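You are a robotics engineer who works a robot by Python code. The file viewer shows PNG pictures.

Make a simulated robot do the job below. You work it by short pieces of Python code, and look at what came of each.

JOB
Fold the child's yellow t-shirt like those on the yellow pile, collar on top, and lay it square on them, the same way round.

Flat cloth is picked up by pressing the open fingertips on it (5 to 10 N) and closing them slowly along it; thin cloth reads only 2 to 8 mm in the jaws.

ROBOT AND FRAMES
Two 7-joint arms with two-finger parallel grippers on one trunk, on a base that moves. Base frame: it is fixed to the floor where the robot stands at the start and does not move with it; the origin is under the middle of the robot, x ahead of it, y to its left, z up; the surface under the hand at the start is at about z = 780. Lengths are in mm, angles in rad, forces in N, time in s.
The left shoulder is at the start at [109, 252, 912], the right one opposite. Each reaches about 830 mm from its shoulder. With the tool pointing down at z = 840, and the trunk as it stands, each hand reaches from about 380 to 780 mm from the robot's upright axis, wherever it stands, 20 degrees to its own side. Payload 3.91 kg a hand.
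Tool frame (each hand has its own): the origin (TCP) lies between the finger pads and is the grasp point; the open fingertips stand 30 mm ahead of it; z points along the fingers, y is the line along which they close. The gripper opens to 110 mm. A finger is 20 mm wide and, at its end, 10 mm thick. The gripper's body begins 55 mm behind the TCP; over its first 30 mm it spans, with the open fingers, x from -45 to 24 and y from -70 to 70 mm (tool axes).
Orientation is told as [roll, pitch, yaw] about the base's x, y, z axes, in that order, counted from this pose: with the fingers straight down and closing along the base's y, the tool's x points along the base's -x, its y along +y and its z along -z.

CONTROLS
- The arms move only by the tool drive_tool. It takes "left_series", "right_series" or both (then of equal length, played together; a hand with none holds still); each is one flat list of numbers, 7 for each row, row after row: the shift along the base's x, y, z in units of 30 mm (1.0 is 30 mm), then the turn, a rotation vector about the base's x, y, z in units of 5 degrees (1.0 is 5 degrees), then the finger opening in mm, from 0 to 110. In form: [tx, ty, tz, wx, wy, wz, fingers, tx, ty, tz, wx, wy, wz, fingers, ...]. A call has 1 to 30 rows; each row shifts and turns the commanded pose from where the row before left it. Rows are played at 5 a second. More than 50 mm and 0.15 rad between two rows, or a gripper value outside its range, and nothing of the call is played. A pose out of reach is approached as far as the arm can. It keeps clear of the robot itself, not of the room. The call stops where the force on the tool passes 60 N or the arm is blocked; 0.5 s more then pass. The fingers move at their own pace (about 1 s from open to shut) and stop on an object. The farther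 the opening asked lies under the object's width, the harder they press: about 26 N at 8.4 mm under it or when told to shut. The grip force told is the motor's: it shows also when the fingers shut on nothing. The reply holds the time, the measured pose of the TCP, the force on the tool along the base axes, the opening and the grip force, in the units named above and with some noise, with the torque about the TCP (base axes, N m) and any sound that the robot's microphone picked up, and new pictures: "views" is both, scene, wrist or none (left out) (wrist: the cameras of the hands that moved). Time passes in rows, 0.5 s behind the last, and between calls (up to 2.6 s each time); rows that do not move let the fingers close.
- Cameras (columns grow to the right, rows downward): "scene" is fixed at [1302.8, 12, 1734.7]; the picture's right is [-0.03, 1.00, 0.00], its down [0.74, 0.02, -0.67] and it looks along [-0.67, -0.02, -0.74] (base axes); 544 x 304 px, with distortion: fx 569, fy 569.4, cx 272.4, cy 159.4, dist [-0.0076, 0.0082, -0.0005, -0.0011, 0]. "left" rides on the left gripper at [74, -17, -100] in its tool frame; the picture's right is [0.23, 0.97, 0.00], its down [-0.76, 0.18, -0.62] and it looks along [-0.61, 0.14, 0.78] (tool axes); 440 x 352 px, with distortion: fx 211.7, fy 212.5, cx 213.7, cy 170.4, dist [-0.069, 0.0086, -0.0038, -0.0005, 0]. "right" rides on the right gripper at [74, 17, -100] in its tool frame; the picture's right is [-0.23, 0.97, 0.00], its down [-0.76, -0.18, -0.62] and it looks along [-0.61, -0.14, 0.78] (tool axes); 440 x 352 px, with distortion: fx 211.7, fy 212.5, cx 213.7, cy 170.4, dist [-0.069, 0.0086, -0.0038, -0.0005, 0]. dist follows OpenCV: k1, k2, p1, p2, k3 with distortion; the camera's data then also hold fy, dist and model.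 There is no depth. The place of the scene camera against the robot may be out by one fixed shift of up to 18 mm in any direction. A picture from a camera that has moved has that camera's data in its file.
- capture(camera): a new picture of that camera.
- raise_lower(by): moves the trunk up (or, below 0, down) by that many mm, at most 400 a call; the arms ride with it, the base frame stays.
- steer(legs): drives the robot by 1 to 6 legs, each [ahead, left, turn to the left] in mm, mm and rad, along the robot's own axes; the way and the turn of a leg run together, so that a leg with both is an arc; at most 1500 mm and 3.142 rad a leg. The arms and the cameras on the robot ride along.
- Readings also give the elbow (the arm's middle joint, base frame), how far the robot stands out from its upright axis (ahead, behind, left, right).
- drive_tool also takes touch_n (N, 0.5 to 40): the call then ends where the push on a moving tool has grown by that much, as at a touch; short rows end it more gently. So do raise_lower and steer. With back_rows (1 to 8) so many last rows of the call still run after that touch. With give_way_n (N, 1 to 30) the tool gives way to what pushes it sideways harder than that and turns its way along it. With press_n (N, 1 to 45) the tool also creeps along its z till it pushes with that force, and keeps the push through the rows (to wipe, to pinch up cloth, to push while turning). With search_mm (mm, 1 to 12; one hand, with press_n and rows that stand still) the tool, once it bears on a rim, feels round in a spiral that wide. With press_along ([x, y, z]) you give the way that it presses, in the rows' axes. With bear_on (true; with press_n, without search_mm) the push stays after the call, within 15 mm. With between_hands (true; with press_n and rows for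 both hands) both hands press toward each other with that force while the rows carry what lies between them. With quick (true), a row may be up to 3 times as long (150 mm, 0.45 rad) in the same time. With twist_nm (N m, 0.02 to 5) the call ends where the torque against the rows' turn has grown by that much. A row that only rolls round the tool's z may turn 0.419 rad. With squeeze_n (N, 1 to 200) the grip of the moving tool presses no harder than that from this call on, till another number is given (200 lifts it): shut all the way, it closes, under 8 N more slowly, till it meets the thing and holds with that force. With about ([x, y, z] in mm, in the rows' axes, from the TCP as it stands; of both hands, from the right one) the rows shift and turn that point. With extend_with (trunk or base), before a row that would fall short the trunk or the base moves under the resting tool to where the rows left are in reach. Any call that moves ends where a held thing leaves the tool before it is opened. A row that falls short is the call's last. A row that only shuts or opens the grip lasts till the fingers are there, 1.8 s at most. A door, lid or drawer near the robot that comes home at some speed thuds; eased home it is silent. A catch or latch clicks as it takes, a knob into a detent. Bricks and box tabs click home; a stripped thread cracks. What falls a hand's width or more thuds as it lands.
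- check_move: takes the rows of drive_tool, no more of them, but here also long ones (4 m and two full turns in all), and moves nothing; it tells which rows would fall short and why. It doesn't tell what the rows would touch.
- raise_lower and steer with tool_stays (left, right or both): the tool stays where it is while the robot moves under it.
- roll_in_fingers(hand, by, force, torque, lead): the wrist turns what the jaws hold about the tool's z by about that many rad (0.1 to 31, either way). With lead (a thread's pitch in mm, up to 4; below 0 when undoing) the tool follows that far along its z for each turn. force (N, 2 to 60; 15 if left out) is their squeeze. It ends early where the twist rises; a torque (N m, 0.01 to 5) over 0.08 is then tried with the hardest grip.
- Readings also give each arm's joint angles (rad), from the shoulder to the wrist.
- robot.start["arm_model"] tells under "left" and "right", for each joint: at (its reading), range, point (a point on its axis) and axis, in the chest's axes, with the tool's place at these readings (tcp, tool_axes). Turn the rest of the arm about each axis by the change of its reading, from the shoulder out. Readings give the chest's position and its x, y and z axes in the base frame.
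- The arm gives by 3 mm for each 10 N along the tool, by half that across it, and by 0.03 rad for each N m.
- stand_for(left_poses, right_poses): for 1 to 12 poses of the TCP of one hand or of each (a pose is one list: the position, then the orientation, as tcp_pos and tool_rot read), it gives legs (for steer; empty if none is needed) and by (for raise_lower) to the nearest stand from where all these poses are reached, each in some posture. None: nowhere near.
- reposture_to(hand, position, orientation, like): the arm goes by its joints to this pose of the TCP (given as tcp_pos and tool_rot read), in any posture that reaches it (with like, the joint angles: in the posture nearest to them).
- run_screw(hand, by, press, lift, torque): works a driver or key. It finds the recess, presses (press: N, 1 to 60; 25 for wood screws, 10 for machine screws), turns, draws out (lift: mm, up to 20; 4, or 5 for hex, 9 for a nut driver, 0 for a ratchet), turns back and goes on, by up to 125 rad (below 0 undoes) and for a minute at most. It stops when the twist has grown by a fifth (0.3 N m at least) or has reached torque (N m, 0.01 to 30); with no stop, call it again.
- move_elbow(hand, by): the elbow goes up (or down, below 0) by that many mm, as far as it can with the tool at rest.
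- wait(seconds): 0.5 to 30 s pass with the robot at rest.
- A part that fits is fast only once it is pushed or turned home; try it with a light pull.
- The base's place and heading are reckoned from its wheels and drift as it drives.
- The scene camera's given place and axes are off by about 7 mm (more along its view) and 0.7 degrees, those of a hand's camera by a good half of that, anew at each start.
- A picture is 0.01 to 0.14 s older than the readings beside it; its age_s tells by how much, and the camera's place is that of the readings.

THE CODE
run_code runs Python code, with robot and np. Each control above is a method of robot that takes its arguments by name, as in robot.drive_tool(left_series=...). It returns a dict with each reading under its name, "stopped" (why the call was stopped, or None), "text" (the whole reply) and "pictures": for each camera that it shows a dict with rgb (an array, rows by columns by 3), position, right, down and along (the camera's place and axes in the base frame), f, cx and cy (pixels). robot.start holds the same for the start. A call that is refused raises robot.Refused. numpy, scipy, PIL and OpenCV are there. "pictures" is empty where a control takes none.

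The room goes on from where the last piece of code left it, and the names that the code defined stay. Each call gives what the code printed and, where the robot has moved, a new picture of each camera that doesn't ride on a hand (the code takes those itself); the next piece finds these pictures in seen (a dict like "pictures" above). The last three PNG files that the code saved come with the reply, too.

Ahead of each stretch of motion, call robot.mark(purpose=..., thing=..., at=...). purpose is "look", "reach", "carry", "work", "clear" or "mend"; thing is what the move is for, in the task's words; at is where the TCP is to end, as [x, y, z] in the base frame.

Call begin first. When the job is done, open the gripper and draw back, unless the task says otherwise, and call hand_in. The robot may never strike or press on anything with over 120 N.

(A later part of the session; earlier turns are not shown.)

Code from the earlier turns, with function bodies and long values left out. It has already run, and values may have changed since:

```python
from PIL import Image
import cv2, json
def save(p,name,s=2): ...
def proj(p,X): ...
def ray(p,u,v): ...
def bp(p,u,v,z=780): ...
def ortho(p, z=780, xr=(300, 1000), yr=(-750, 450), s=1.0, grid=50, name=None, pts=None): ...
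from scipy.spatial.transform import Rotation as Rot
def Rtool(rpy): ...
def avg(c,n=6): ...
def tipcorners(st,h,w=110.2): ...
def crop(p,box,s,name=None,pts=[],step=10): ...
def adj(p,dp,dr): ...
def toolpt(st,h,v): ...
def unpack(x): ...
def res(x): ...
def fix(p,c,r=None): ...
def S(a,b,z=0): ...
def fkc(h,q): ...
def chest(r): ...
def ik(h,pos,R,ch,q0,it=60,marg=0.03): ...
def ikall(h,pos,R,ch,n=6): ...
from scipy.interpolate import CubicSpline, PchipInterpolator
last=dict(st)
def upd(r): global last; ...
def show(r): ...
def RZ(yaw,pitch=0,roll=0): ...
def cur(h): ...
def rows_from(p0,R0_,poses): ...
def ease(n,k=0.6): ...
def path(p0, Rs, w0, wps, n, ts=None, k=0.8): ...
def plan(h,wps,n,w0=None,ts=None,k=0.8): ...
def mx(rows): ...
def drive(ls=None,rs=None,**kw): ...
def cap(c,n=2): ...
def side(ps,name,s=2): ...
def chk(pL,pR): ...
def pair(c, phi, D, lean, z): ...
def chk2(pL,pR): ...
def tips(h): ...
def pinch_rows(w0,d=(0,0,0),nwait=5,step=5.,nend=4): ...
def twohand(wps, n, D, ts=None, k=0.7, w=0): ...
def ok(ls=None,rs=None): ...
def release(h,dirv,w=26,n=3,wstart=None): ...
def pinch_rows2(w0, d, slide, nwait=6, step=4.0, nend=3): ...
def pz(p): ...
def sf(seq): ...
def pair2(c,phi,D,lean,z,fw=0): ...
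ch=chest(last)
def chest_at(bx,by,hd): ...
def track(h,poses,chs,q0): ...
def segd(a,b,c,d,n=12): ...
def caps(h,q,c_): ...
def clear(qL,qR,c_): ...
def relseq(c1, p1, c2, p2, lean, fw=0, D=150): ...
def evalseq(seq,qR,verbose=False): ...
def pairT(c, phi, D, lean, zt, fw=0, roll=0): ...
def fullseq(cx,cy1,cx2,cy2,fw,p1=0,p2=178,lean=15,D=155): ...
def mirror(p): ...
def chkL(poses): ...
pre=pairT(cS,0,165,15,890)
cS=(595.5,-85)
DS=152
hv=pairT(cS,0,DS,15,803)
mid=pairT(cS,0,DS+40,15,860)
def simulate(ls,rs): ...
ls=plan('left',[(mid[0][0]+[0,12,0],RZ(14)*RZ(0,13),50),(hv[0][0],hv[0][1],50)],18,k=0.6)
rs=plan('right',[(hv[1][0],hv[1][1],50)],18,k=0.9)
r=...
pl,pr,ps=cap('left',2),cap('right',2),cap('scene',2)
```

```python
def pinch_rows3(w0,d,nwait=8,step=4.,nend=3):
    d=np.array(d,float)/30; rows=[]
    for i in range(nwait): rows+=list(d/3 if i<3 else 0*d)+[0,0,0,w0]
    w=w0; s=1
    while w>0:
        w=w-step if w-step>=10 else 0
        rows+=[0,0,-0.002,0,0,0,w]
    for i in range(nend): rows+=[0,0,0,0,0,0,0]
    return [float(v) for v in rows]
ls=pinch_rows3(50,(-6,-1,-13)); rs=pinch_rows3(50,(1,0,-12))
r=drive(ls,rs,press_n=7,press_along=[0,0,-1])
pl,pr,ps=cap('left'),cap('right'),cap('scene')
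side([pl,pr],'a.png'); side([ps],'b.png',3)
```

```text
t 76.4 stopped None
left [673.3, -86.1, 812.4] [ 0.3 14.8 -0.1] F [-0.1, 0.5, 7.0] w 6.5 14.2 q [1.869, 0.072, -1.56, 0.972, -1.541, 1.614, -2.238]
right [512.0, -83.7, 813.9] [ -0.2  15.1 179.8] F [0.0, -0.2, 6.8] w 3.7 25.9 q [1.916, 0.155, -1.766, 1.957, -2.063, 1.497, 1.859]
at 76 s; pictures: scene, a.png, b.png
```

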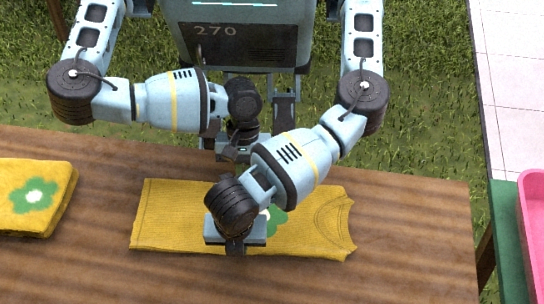

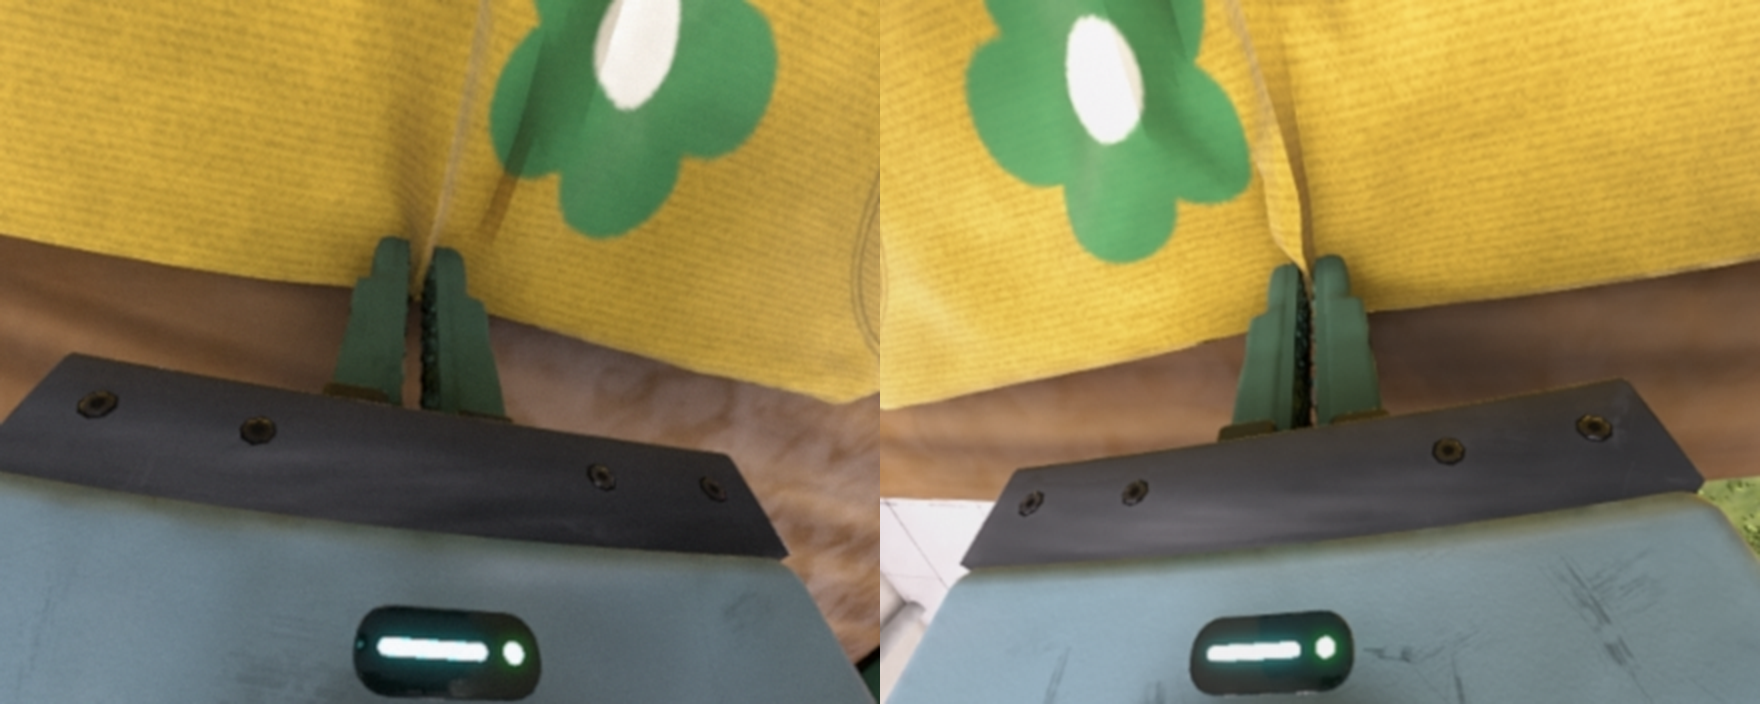

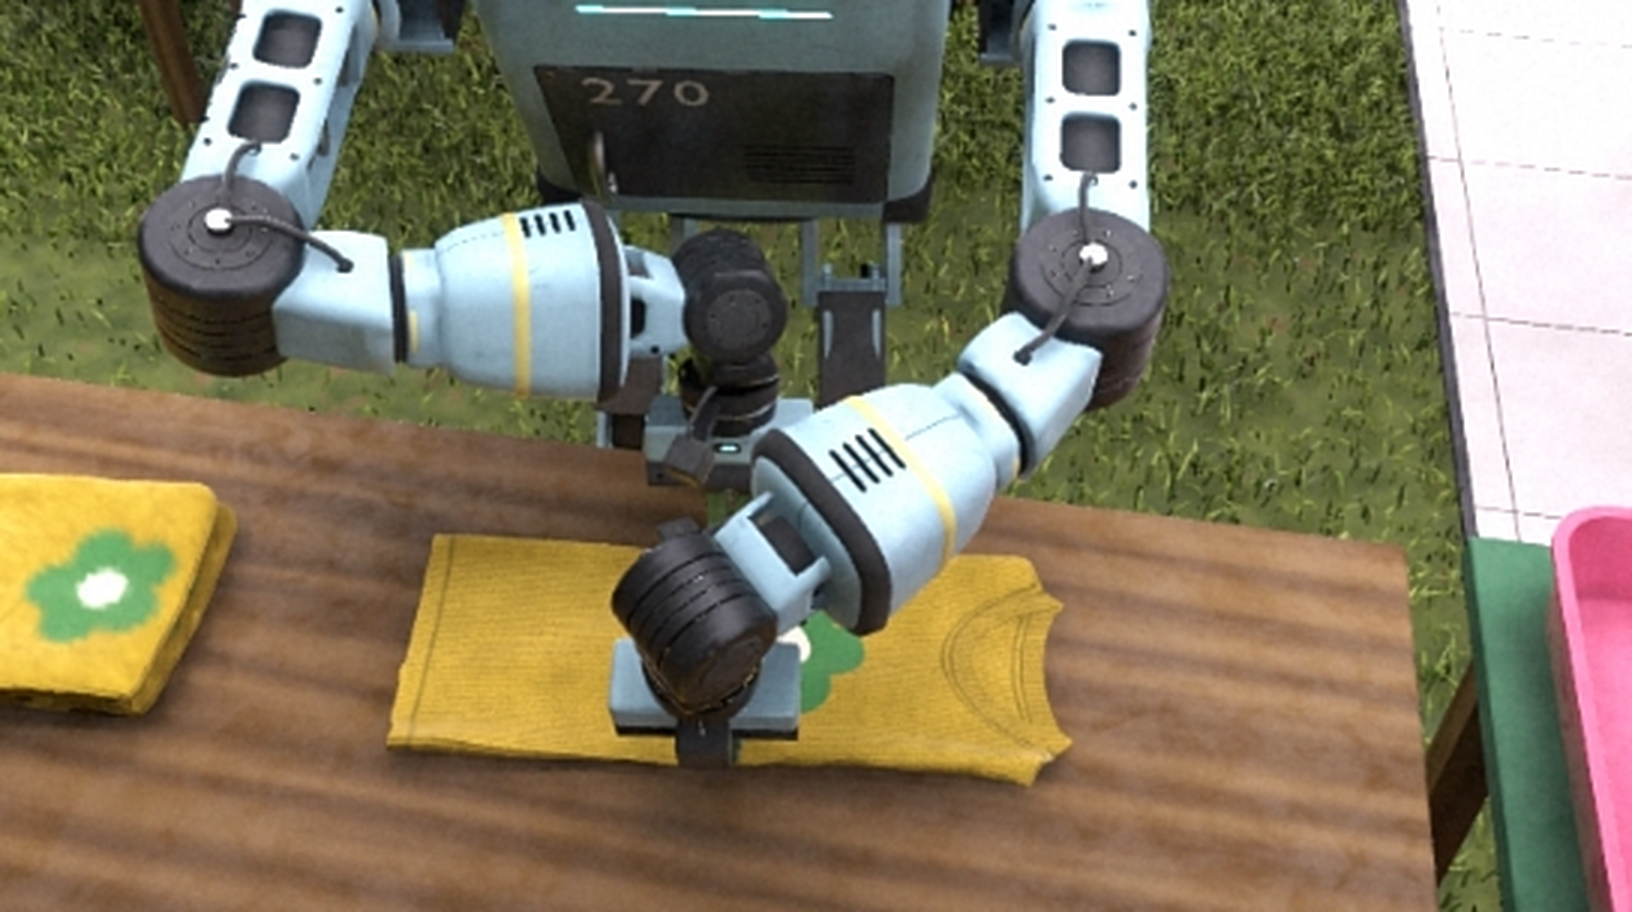

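```python
def tipnow(h): return toolpt(last,h,(0,0,30))
def pairstate():
    a,b=tipnow('left'),tipnow('right'); c=(a+b)/2
    return c,np.degrees(np.arctan2(*(a-b)[[1,0]]))%360,np.linalg.norm((a-b)[:2])
print(pairstate())
def pairpath(W,n,ts=None,k=0.8,w=0):
    # W rows: cx,cy,ztip,phi,D,fw,roll ; first row = present state
    W=np.array(W,float)
    if ts is None: ts=np.linspace(0,1,len(W))
    f=PchipInterpolator(ts,W); out=[]
    for t in ease(n,k):
        cx,cy,z,phi,D,fw,ro=f(t); out.append(pairT((cx,cy),phi,D,15,z,fw,ro))
    # blend away the small difference between the measured poses and the model's first pose
    cx,cy,z,phi,D,fw,ro=W[0]; m0=pairT((cx,cy),phi,D,15,z,fw,ro); res=[]
    for j,h in enumerate(('left','right')):
        p,R=cur(h); dp=p-m0[j][0]; dr=(R*m0[j][1].inv()).as_rotvec(); poses=[]
        for i,o in enumerate(out):
            g=max(0,1-(i+1)/max(4,n//3)); poses.append((o[j][0]+g*dp,Rot.from_rotvec(g*dr)*o[j][1],w))
        res.append(rows_from(p,R,poses))
    return res
c,phi,D=pairstate()
ls,rs=pairpath([[c[0],c[1],c[2],0,D,0,0],[c[0],c[1],1062,0,D+2,3,0]],22,k=0.7)
simulate(ls,rs)
robot.mark(purpose='work',thing="fold the yellow t-shirt in half",at=[592.,-85.,1090.])
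if ok(ls,rs): r=drive(ls,rs)
pl,pr,ps=cap('left'),cap('right'),cap('scene')
side([pl,pr],'a.png'); side([ps],'b.png',3)
```

```text
(array([592.723, -84.786, 784.162]), np.float64(359.09782687319506), np.float64(145.86448043246392))
ik err 0.001 0.001 clear [8, 8, 8, 8, 8, 9, 9, 9, 9, 9, 9, 9, 10, 10, 10, 10, 10, 10, 10, 10, 10, 10] ('cam', 'cam')
[(np.float64(17.7), np.float64(0.003)), (np.float64(17.6), np.float64(0.003))] every row is in reach
t 81.2 stopped None
left [673.2, -84.3, 1088.9] [-0.4 12.6  0.1] F [-0.5, 0.0, -0.4] w 6.5 12.9 q [2.416, 0.066, -1.634, 0.939, -1.094, 1.864, -2.206]
right [510.2, -86.8, 1087.3] [  -0.3   17.5 -179.8] F [0.1, 0.1, -0.6] w 3.7 26.1 q [2.449, 0.176, -1.405, 1.923, -1.452, 1.707, 1.752]
at 82 s; pictures: scene, a.png, b.png
```

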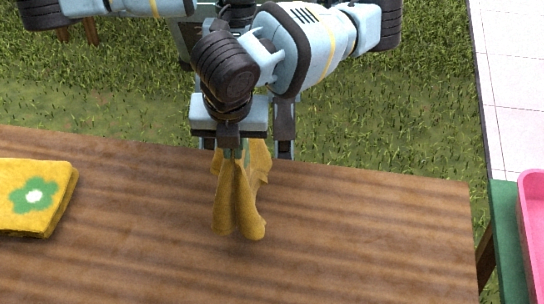

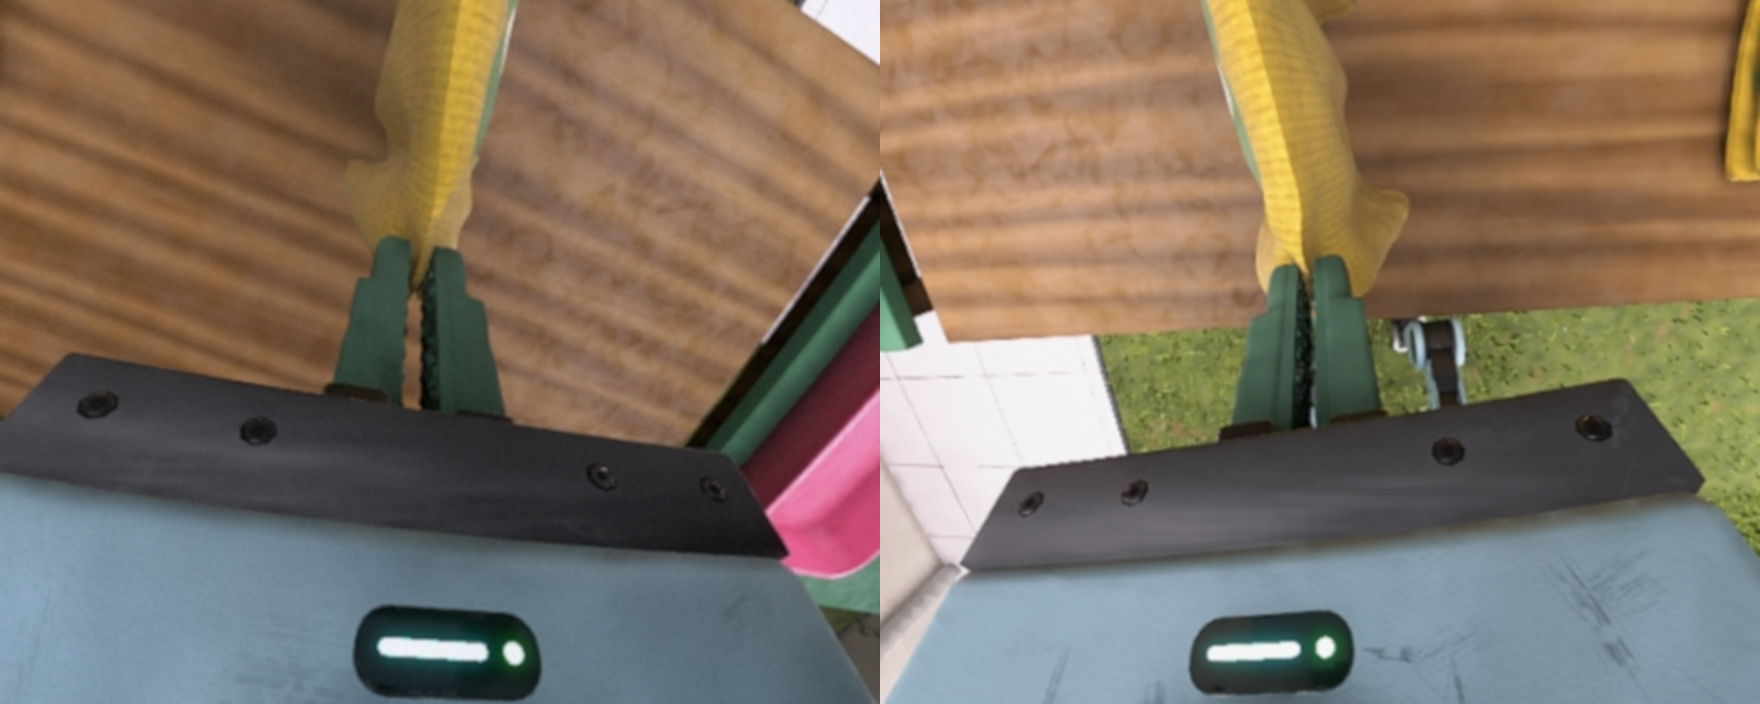

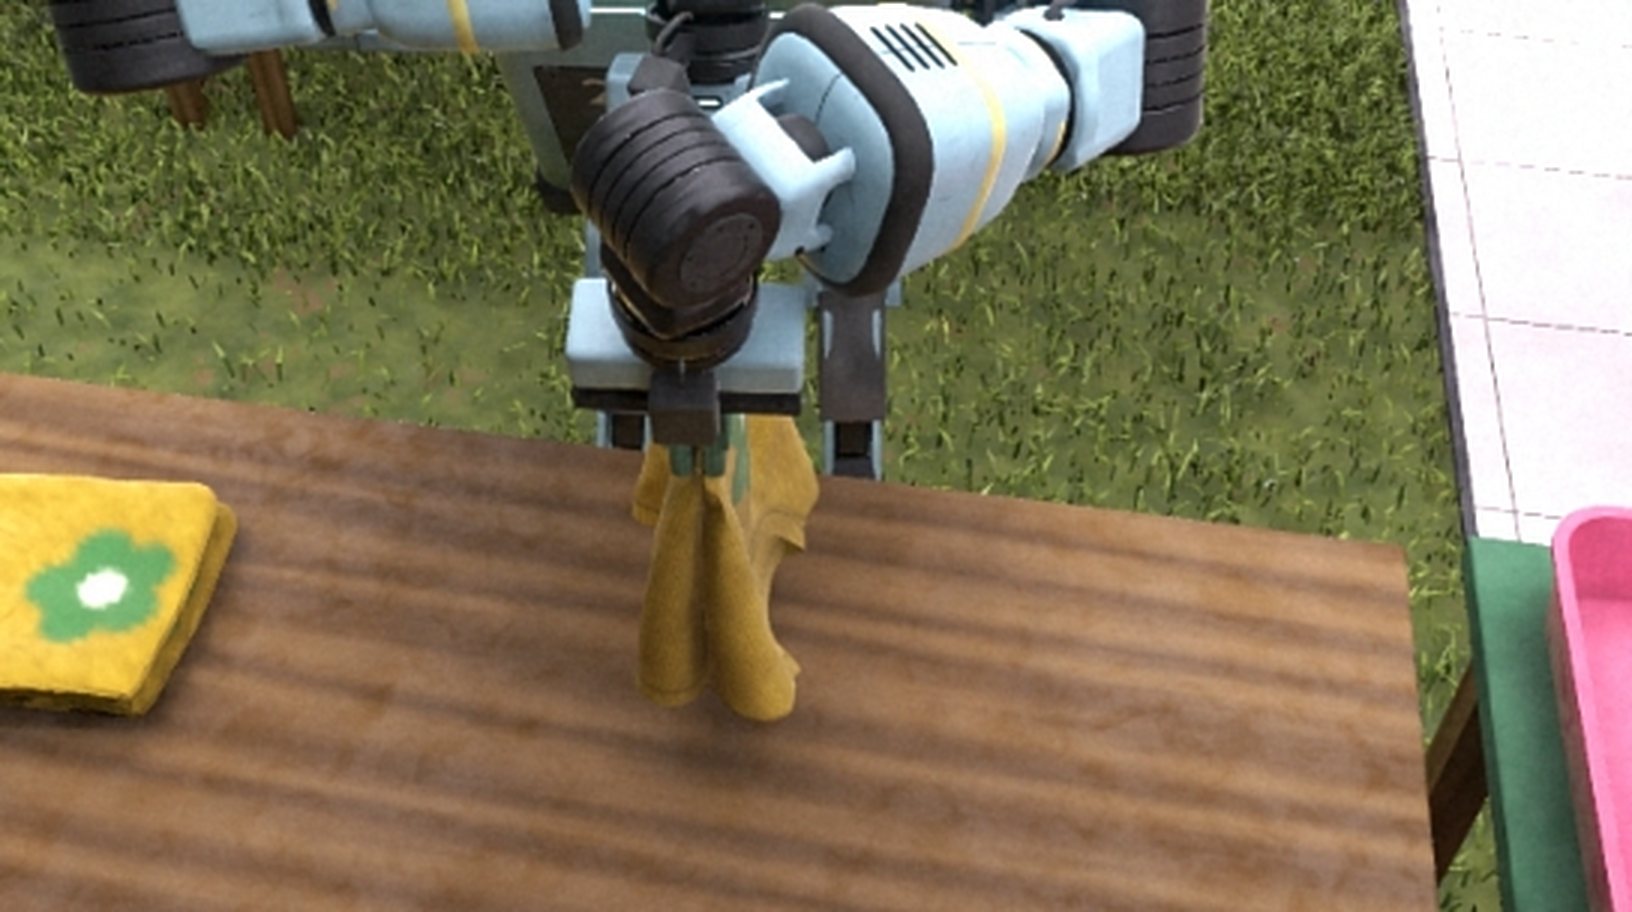

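```python
# torso's lower front edge from two stands of the base
def tri(p1,uv1,sh1,p2,uv2,sh2):
    d1=ray(p1,*uv1); d2=ray(p2,*uv2); o1=p1['position']-sh1; o2=p2['position']-sh2
    t=np.linalg.lstsq(np.c_[d1,-d2],o2-o1,rcond=None)[0]; return o1+t[0]*d1,o2+t[1]*d2
print(tri(ps,(288,45),np.array([1,1,0]),ps,(243.5,71.5),np.array([115.6,-106,0])))
ch0=ch
PH=178.0; e2=np.array([np.cos(np.radians(PH-90)),np.sin(np.radians(PH-90))]); cF=np.array([574.5,-470])
lay=[(-262,1066),(-255,1030),(-195,1010),(-120,935),(-40,858),(0,830)]
def torel(P_,b):
    Rz=RZ(b[2]); return (Rz.inv().apply(P_[0]-np.array([b[0],b[1],0])),Rz.inv()*P_[1],0)
def fromrel(P_,b):
    Rz=RZ(b[2]); return (Rz.apply(P_[0])+np.array([b[0],b[1],0]),Rz*P_[1],0)
bn=last['robot x, y, heading']; bn=(bn[0],bn[1],np.degrees(bn[2])); print(bn)
c,phi,D=pairstate()
for b in((130,-670,13),(110,-670,13),(110,-700,15),(100,-640,9),(120,-740,20),(100,-720,18)):
    Wd=[pairT(cF+e2*s_,PH,D,15,z,3 if z>1000 else 0) for s_,z in lay]
    Wn=[tuple(fromrel(torel(q,b),bn) for q in w) for w in Wd]
    c2=(Wn[0][0][0]+Wn[0][1][0])/2; ph2=PH-b[2]+bn[2]
    turn=[pairT(c[:2]+(c2[:2]-c[:2])*t,ph2*t,D,15,1064,3) for t in np.linspace(0,1,7)[1:-1]]
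    seq=turn+Wn; chs=[chest(last)]*len(seq)
    a,ea=track('left',[s[0] for s in seq],chs,last['left_joint angles']); b_,eb=track('right',[s[1] for s in seq],chs,last['right_joint angles'])
    print(b,ea.max().round(3),eb.max().round(3),'j2',a[:,1].min().round(2),b_[:,1].min().round(2),'j4',a[:,3].min().round(2),b_[:,3].min().round(2),'j6',a[:,5].max().round(2),b_[:,5].max().round(2))
    print('   ',chk2([s[0] for s in seq],[s[1] for s in seq]))
```

```text
(array([ 78.112,   0.381, 847.725]), array([ 77.958,   0.218, 847.938]))
(115.8, -106.1, np.float64(-0.5729577951308232))
(130, -670, 13) 0.0 0.0 j2 -0.14 -0.2 j4 1.19 0.69 j6 1.71 1.96
    every row is in reach
(110, -670, 13) 0.0 0.0 j2 -0.15 -0.29 j4 1.17 0.45 j6 1.72 1.96
    every row is in reach
(110, -700, 15) 0.0 0.022 j2 -0.09 -0.35 j4 1.17 0.32 j6 1.72 1.96
    right hand would fall short: row 11 (row 11: the arm would meet the robot's body; short by 19.0 mm and 0.0 rad; no clear post
(100, -640, 9) 0.001 0.008 j2 -0.18 -0.35 j4 1.16 0.35 j6 1.71 1.96
    right hand would fall short: row 11 (row 11: the arm would meet the robot's body; short by 12.0 mm and 0.0 rad; no clear post
(120, -740, 20) 0.0 0.018 j2 -0.05 -0.35 j4 1.17 0.27 j6 1.72 1.96
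    right hand would fall short: row 11 (row 11: the arm would meet the robot's body; short by 14.0 mm and 0.0 rad; no clear post
(100, -720, 18) 0.0 0.047 j2 -0.09 -0.35 j4 1.15 0.08 j6 1.72 1.96
    right hand would fall short: row 11 (row 11: the arm is stretched; short by 25.0 mm and 0.0 rad; no clear posture reaches the
at 83 s; pictures: scene
```

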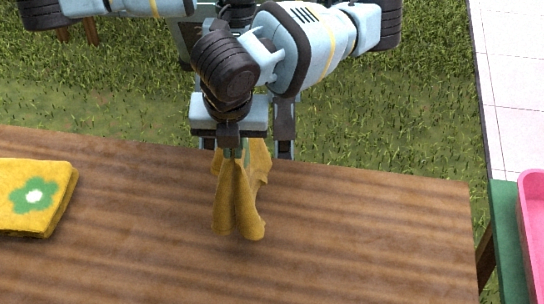

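```python
bT=(135,-660,13)
w=pairT(cF+e2*(-262),PH,D,15,1074,0); wn=[fromrel(torel(q,bT),bn) for q in w]
c2=(wn[0][0]+wn[1][0])/2; ph2=PH-bT[2]+bn[2]; print(c2,ph2)
c,phi,D=pairstate(); D2=148
ls,rs=pairpath([[c[0],c[1],c[2],phi,D,3,0],[0.5*(c[0]+c2[0])+15,0.6*c[1]+0.4*c2[1],1072,ph2/2,D2,4,0],[c2[0],c2[1],1074,ph2,D2,1,0]],30,k=0.6)
simulate(ls,rs)
robot.mark(purpose='carry',thing="folded yellow t-shirt, to the yellow pile",at=[574.,-470.,860.])
if ok(ls,rs): r=drive(ls,rs)
print(pairstate())
pl,pr,ps=cap('left'),cap('right'),cap('scene')
side([pl,pr],'a.png'); side([ps],'b.png',3)
```

```text
[ 517.278 -276.931 1102.978] 164.42704220486917
ik err 0.001 0.001 clear [11, 11, 11, 11, 11, 11, 11, 11, 11, 10, 10, 10, 10, 10, 10, 10, 10, 10, 10, 10, 10, 10, 10, 10, 10, 10, 10, 10, 10, 10] ('cam', 'cam')
[(np.float64(18.4), np.float64(0.128)), (np.float64(13.9), np.float64(0.128))] every row is in reach
t 89.1 stopped None
left [438.3, -254.9, 1102.1] [ -0.1  15.9 164.3] F [0.4, 0.0, -0.6] w 4.8 26.0 q [2.697, -0.155, -1.494, 1.696, -1.246, 1.48, 1.602]
right [595.3, -299.0, 1103.4] [  0.7  14.4 -15.3] F [-0.8, 0.1, -0.5] w 3.4 26.1 q [2.473, 0.654, -1.599, 1.585, -1.002, 1.845, -1.861]
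(array([ 517.211, -276.877, 1073.801]), np.float64(164.4095695353689), np.float64(147.3613051282923))
at 90 s; pictures: scene, a.png, b.png
```

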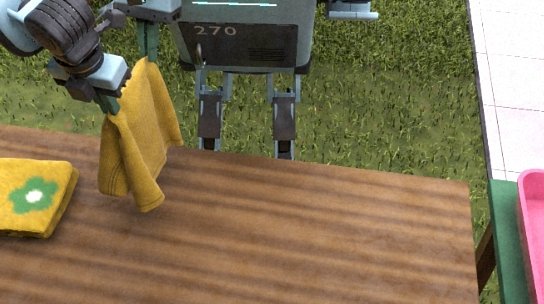

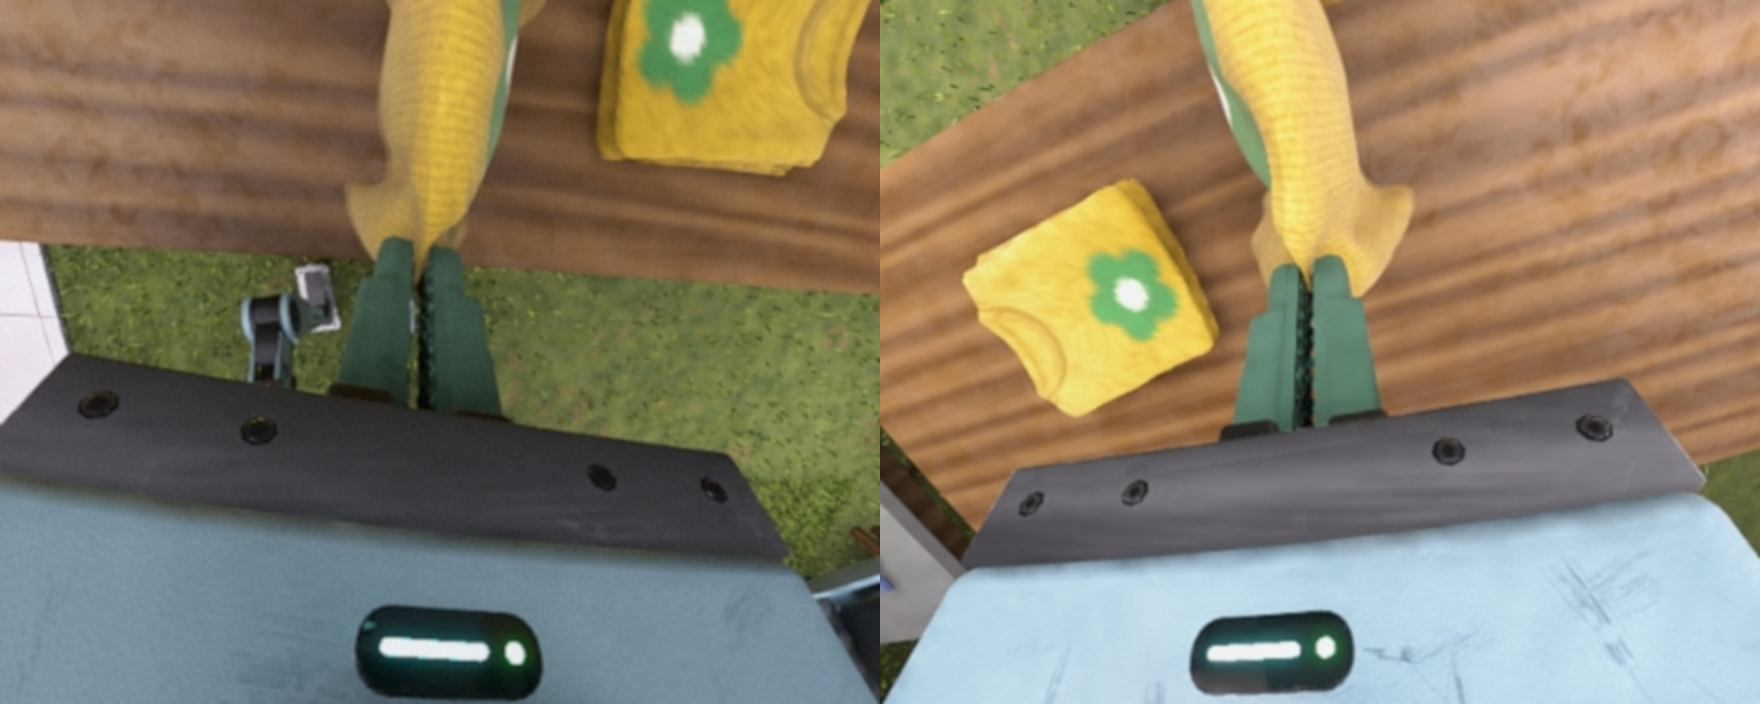

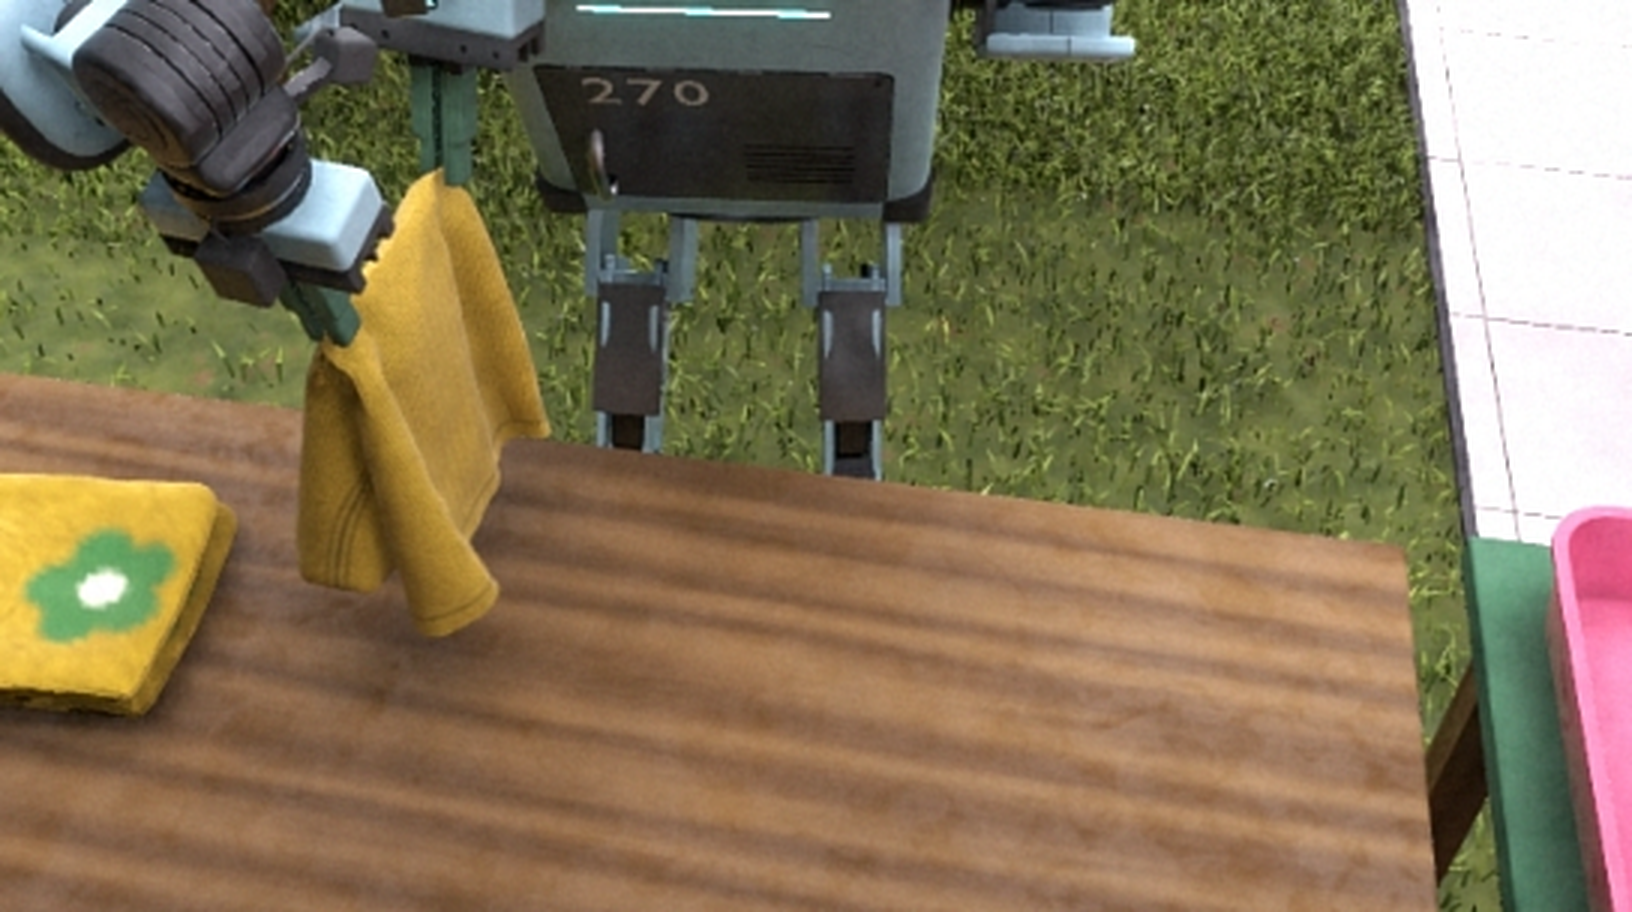

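```python
prP2=cap('right',4); plP2=cap('left',4)
ortho(prP2,z=816,name='a.png',s=3,xr=(430,720),yr=(-750,-400),grid=25)
ortho(plP2,z=814,name='b.png',s=3,xr=(430,720),yr=(-750,-400),grid=25)
crop(ps,(80,20,200,220),6,'c.png',tips('left')+tips('right'))
```

```text
at 91 s; pictures: a.png, b.png, c.png
```

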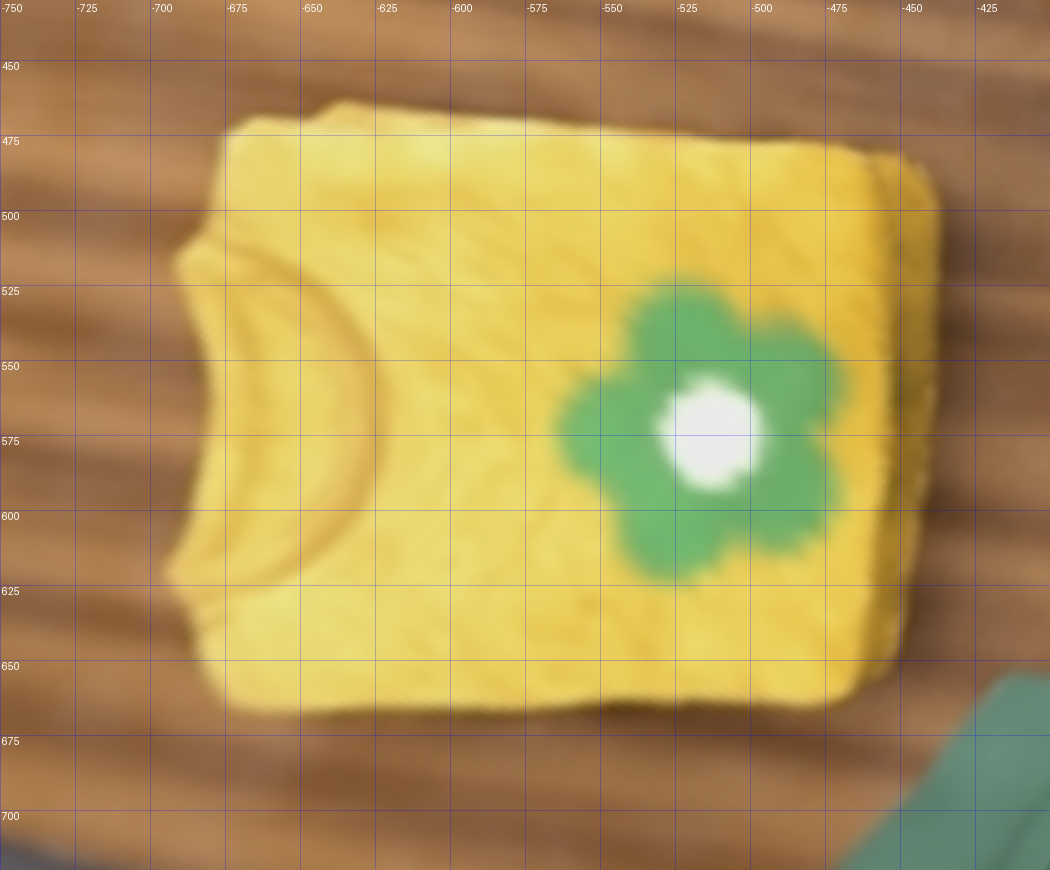

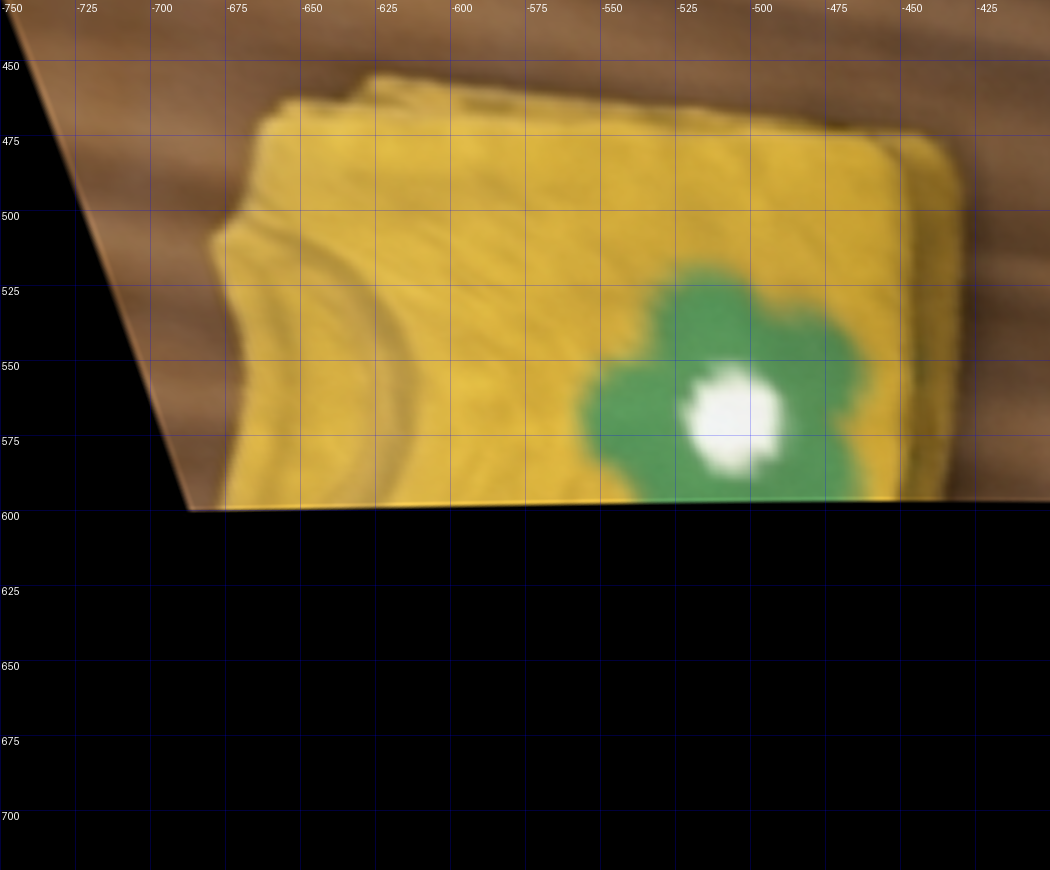

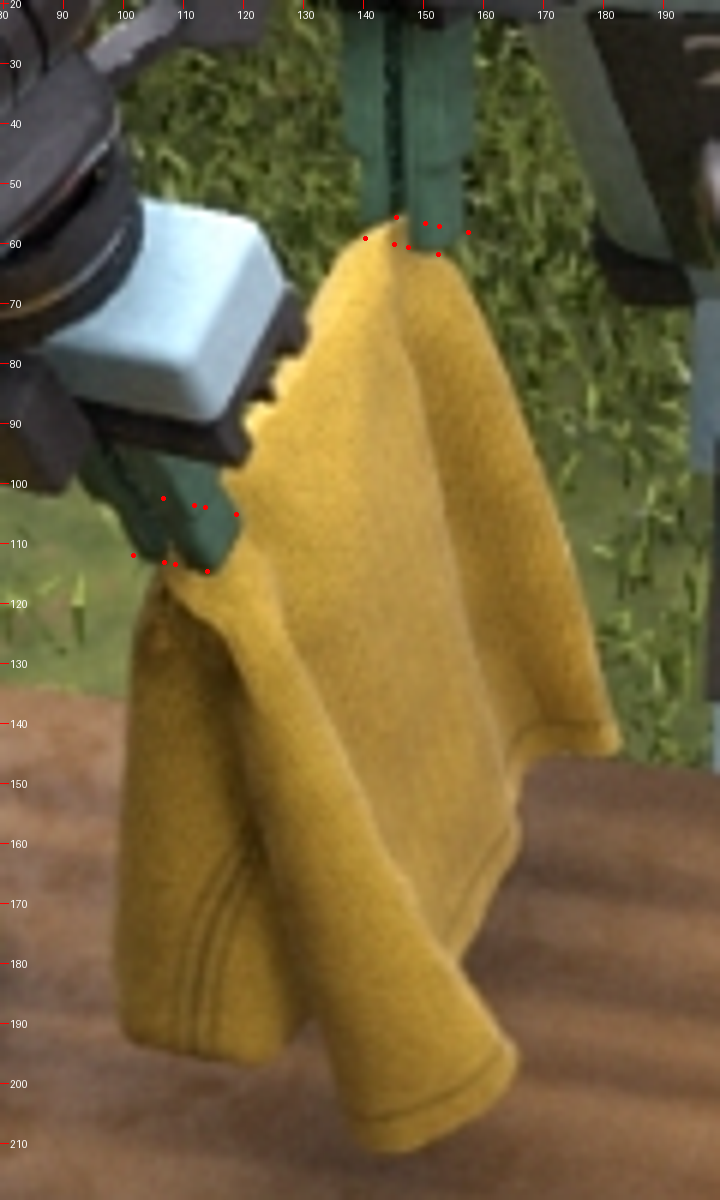

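```python
def row(ims,name):
    I=Image.new('RGB',(sum(i.width for i in ims),max(i.height for i in ims))); x=0
    for i in ims: I.paste(i,(x,0)); x+=i.width
    I.save(name)
row([crop(p,(160,70,270,180),7) for p in(pl,plP2)],'a.png')
row([crop(p,(170,70,280,180),7) for p in(pr,prP2)],'b.png')
for a,b,n in((pl,plP2,'L'),(pr,prP2,'R')):
    g1=cv2.cvtColor(a['rgb'],cv2.COLOR_RGB2GRAY); g2=cv2.cvtColor(b['rgb'],cv2.COLOR_RGB2GRAY)
    for box in((195,20,240,70),(200,70,232,115)):
        u0,v0,u1,v1=box; print(n,box,cv2.phaseCorrelate(g1[v0:v1,u0:u1].astype(np.float32),g2[v0:v1,u0:u1].astype(np.float32)))
print(last['t'])
```

```text
L (195, 20, 240, 70) ((0.5431963563874476, -0.11019294188958995), 0.9515237969292535)
L (200, 70, 232, 115) ((0.0810150657286357, 0.5299838424121184), 0.9525374392668406)
R (195, 20, 240, 70) ((-0.10855619909633063, 0.07102113593181159), 0.9130391370985244)
R (200, 70, 232, 115) ((0.08333968976774386, 0.45146995449006155), 0.8900215837690565)
89.1
at 91 s; pictures: a.png, b.png
```

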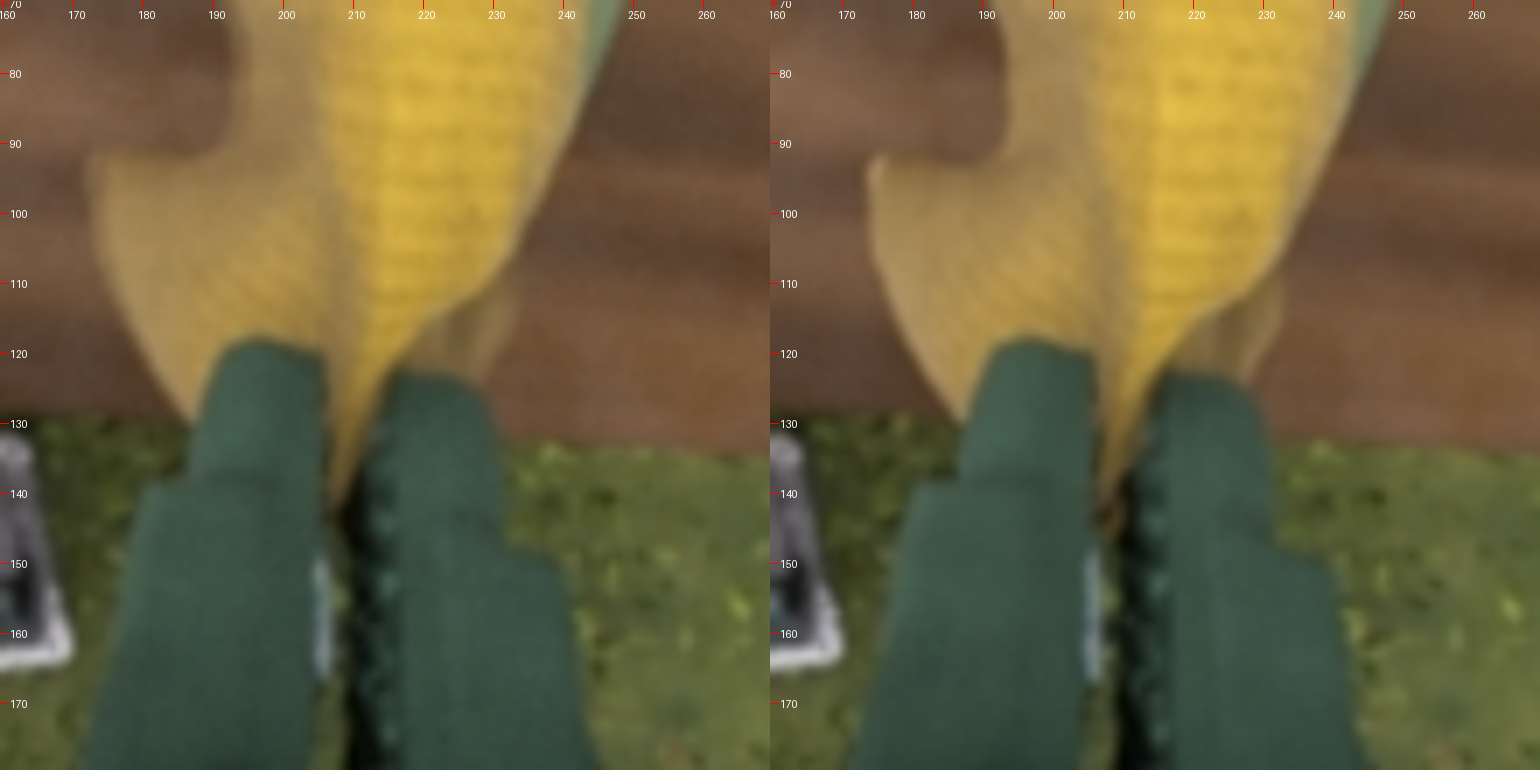

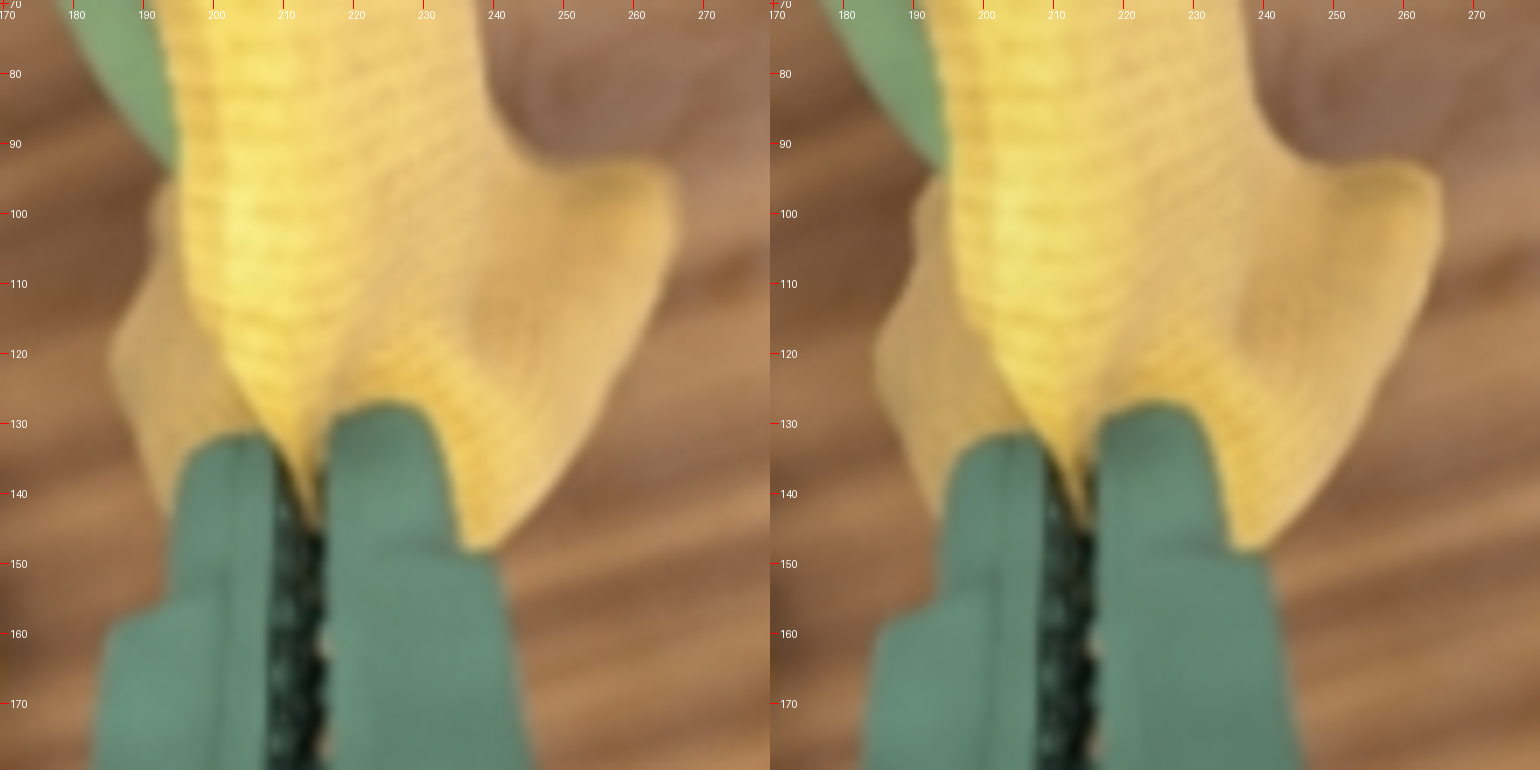

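```python
bn=last['robot x, y, heading']; th_=np.radians(13)-bn[2]
d=RZ(np.degrees(bn[2])).inv().apply([135-bn[0],-668-bn[1],0])[:2]
V=np.array([[np.sin(th_)/th_,-(1-np.cos(th_))/th_],[(1-np.cos(th_))/th_,np.sin(th_)/th_]])
leg=np.linalg.solve(V,d); print(leg,th_)
r=upd(robot.steer(legs=[[float(leg[0]),float(leg[1]),float(th_)]])); show(r); print(r['robot x, y, heading'],pairstate())
pl,pr,ps=cap('left',1),cap('right',1),cap('scene',1)
side([pl,pr],'a.png')
ortho(pr,z=816,name='b.png',s=3,xr=(430,720),yr=(-850,-400),grid=25)
ortho(pl,z=814,name='c.png',s=3,xr=(430,720),yr=(-850,-400),grid=25)
```

```text
[ -41.827 -561.99 ] 0.23689280275926286
t 96.5 stopped None
left [494.1, -752.8, 1102.4] [ -0.1  15.9 178.3] F [-0.4, -0.2, -0.3] w 4.8 25.6 q [2.698, -0.155, -1.494, 1.696, -1.246, 1.48, 1.602]
right [657.5, -757.0, 1103.5] [ 0.6 14.4 -1.3] F [-0.5, 0.2, -0.6] w 3.4 25.6 q [2.471, 0.654, -1.599, 1.585, -1.004, 1.843, -1.859]
[149.0, -690.9, 0.244] (array([ 576.195, -754.741, 1073.997]), np.float64(178.6369290779588), np.float64(147.76949880313396))
at 97 s; pictures: scene, a.png, b.png, c.png
```

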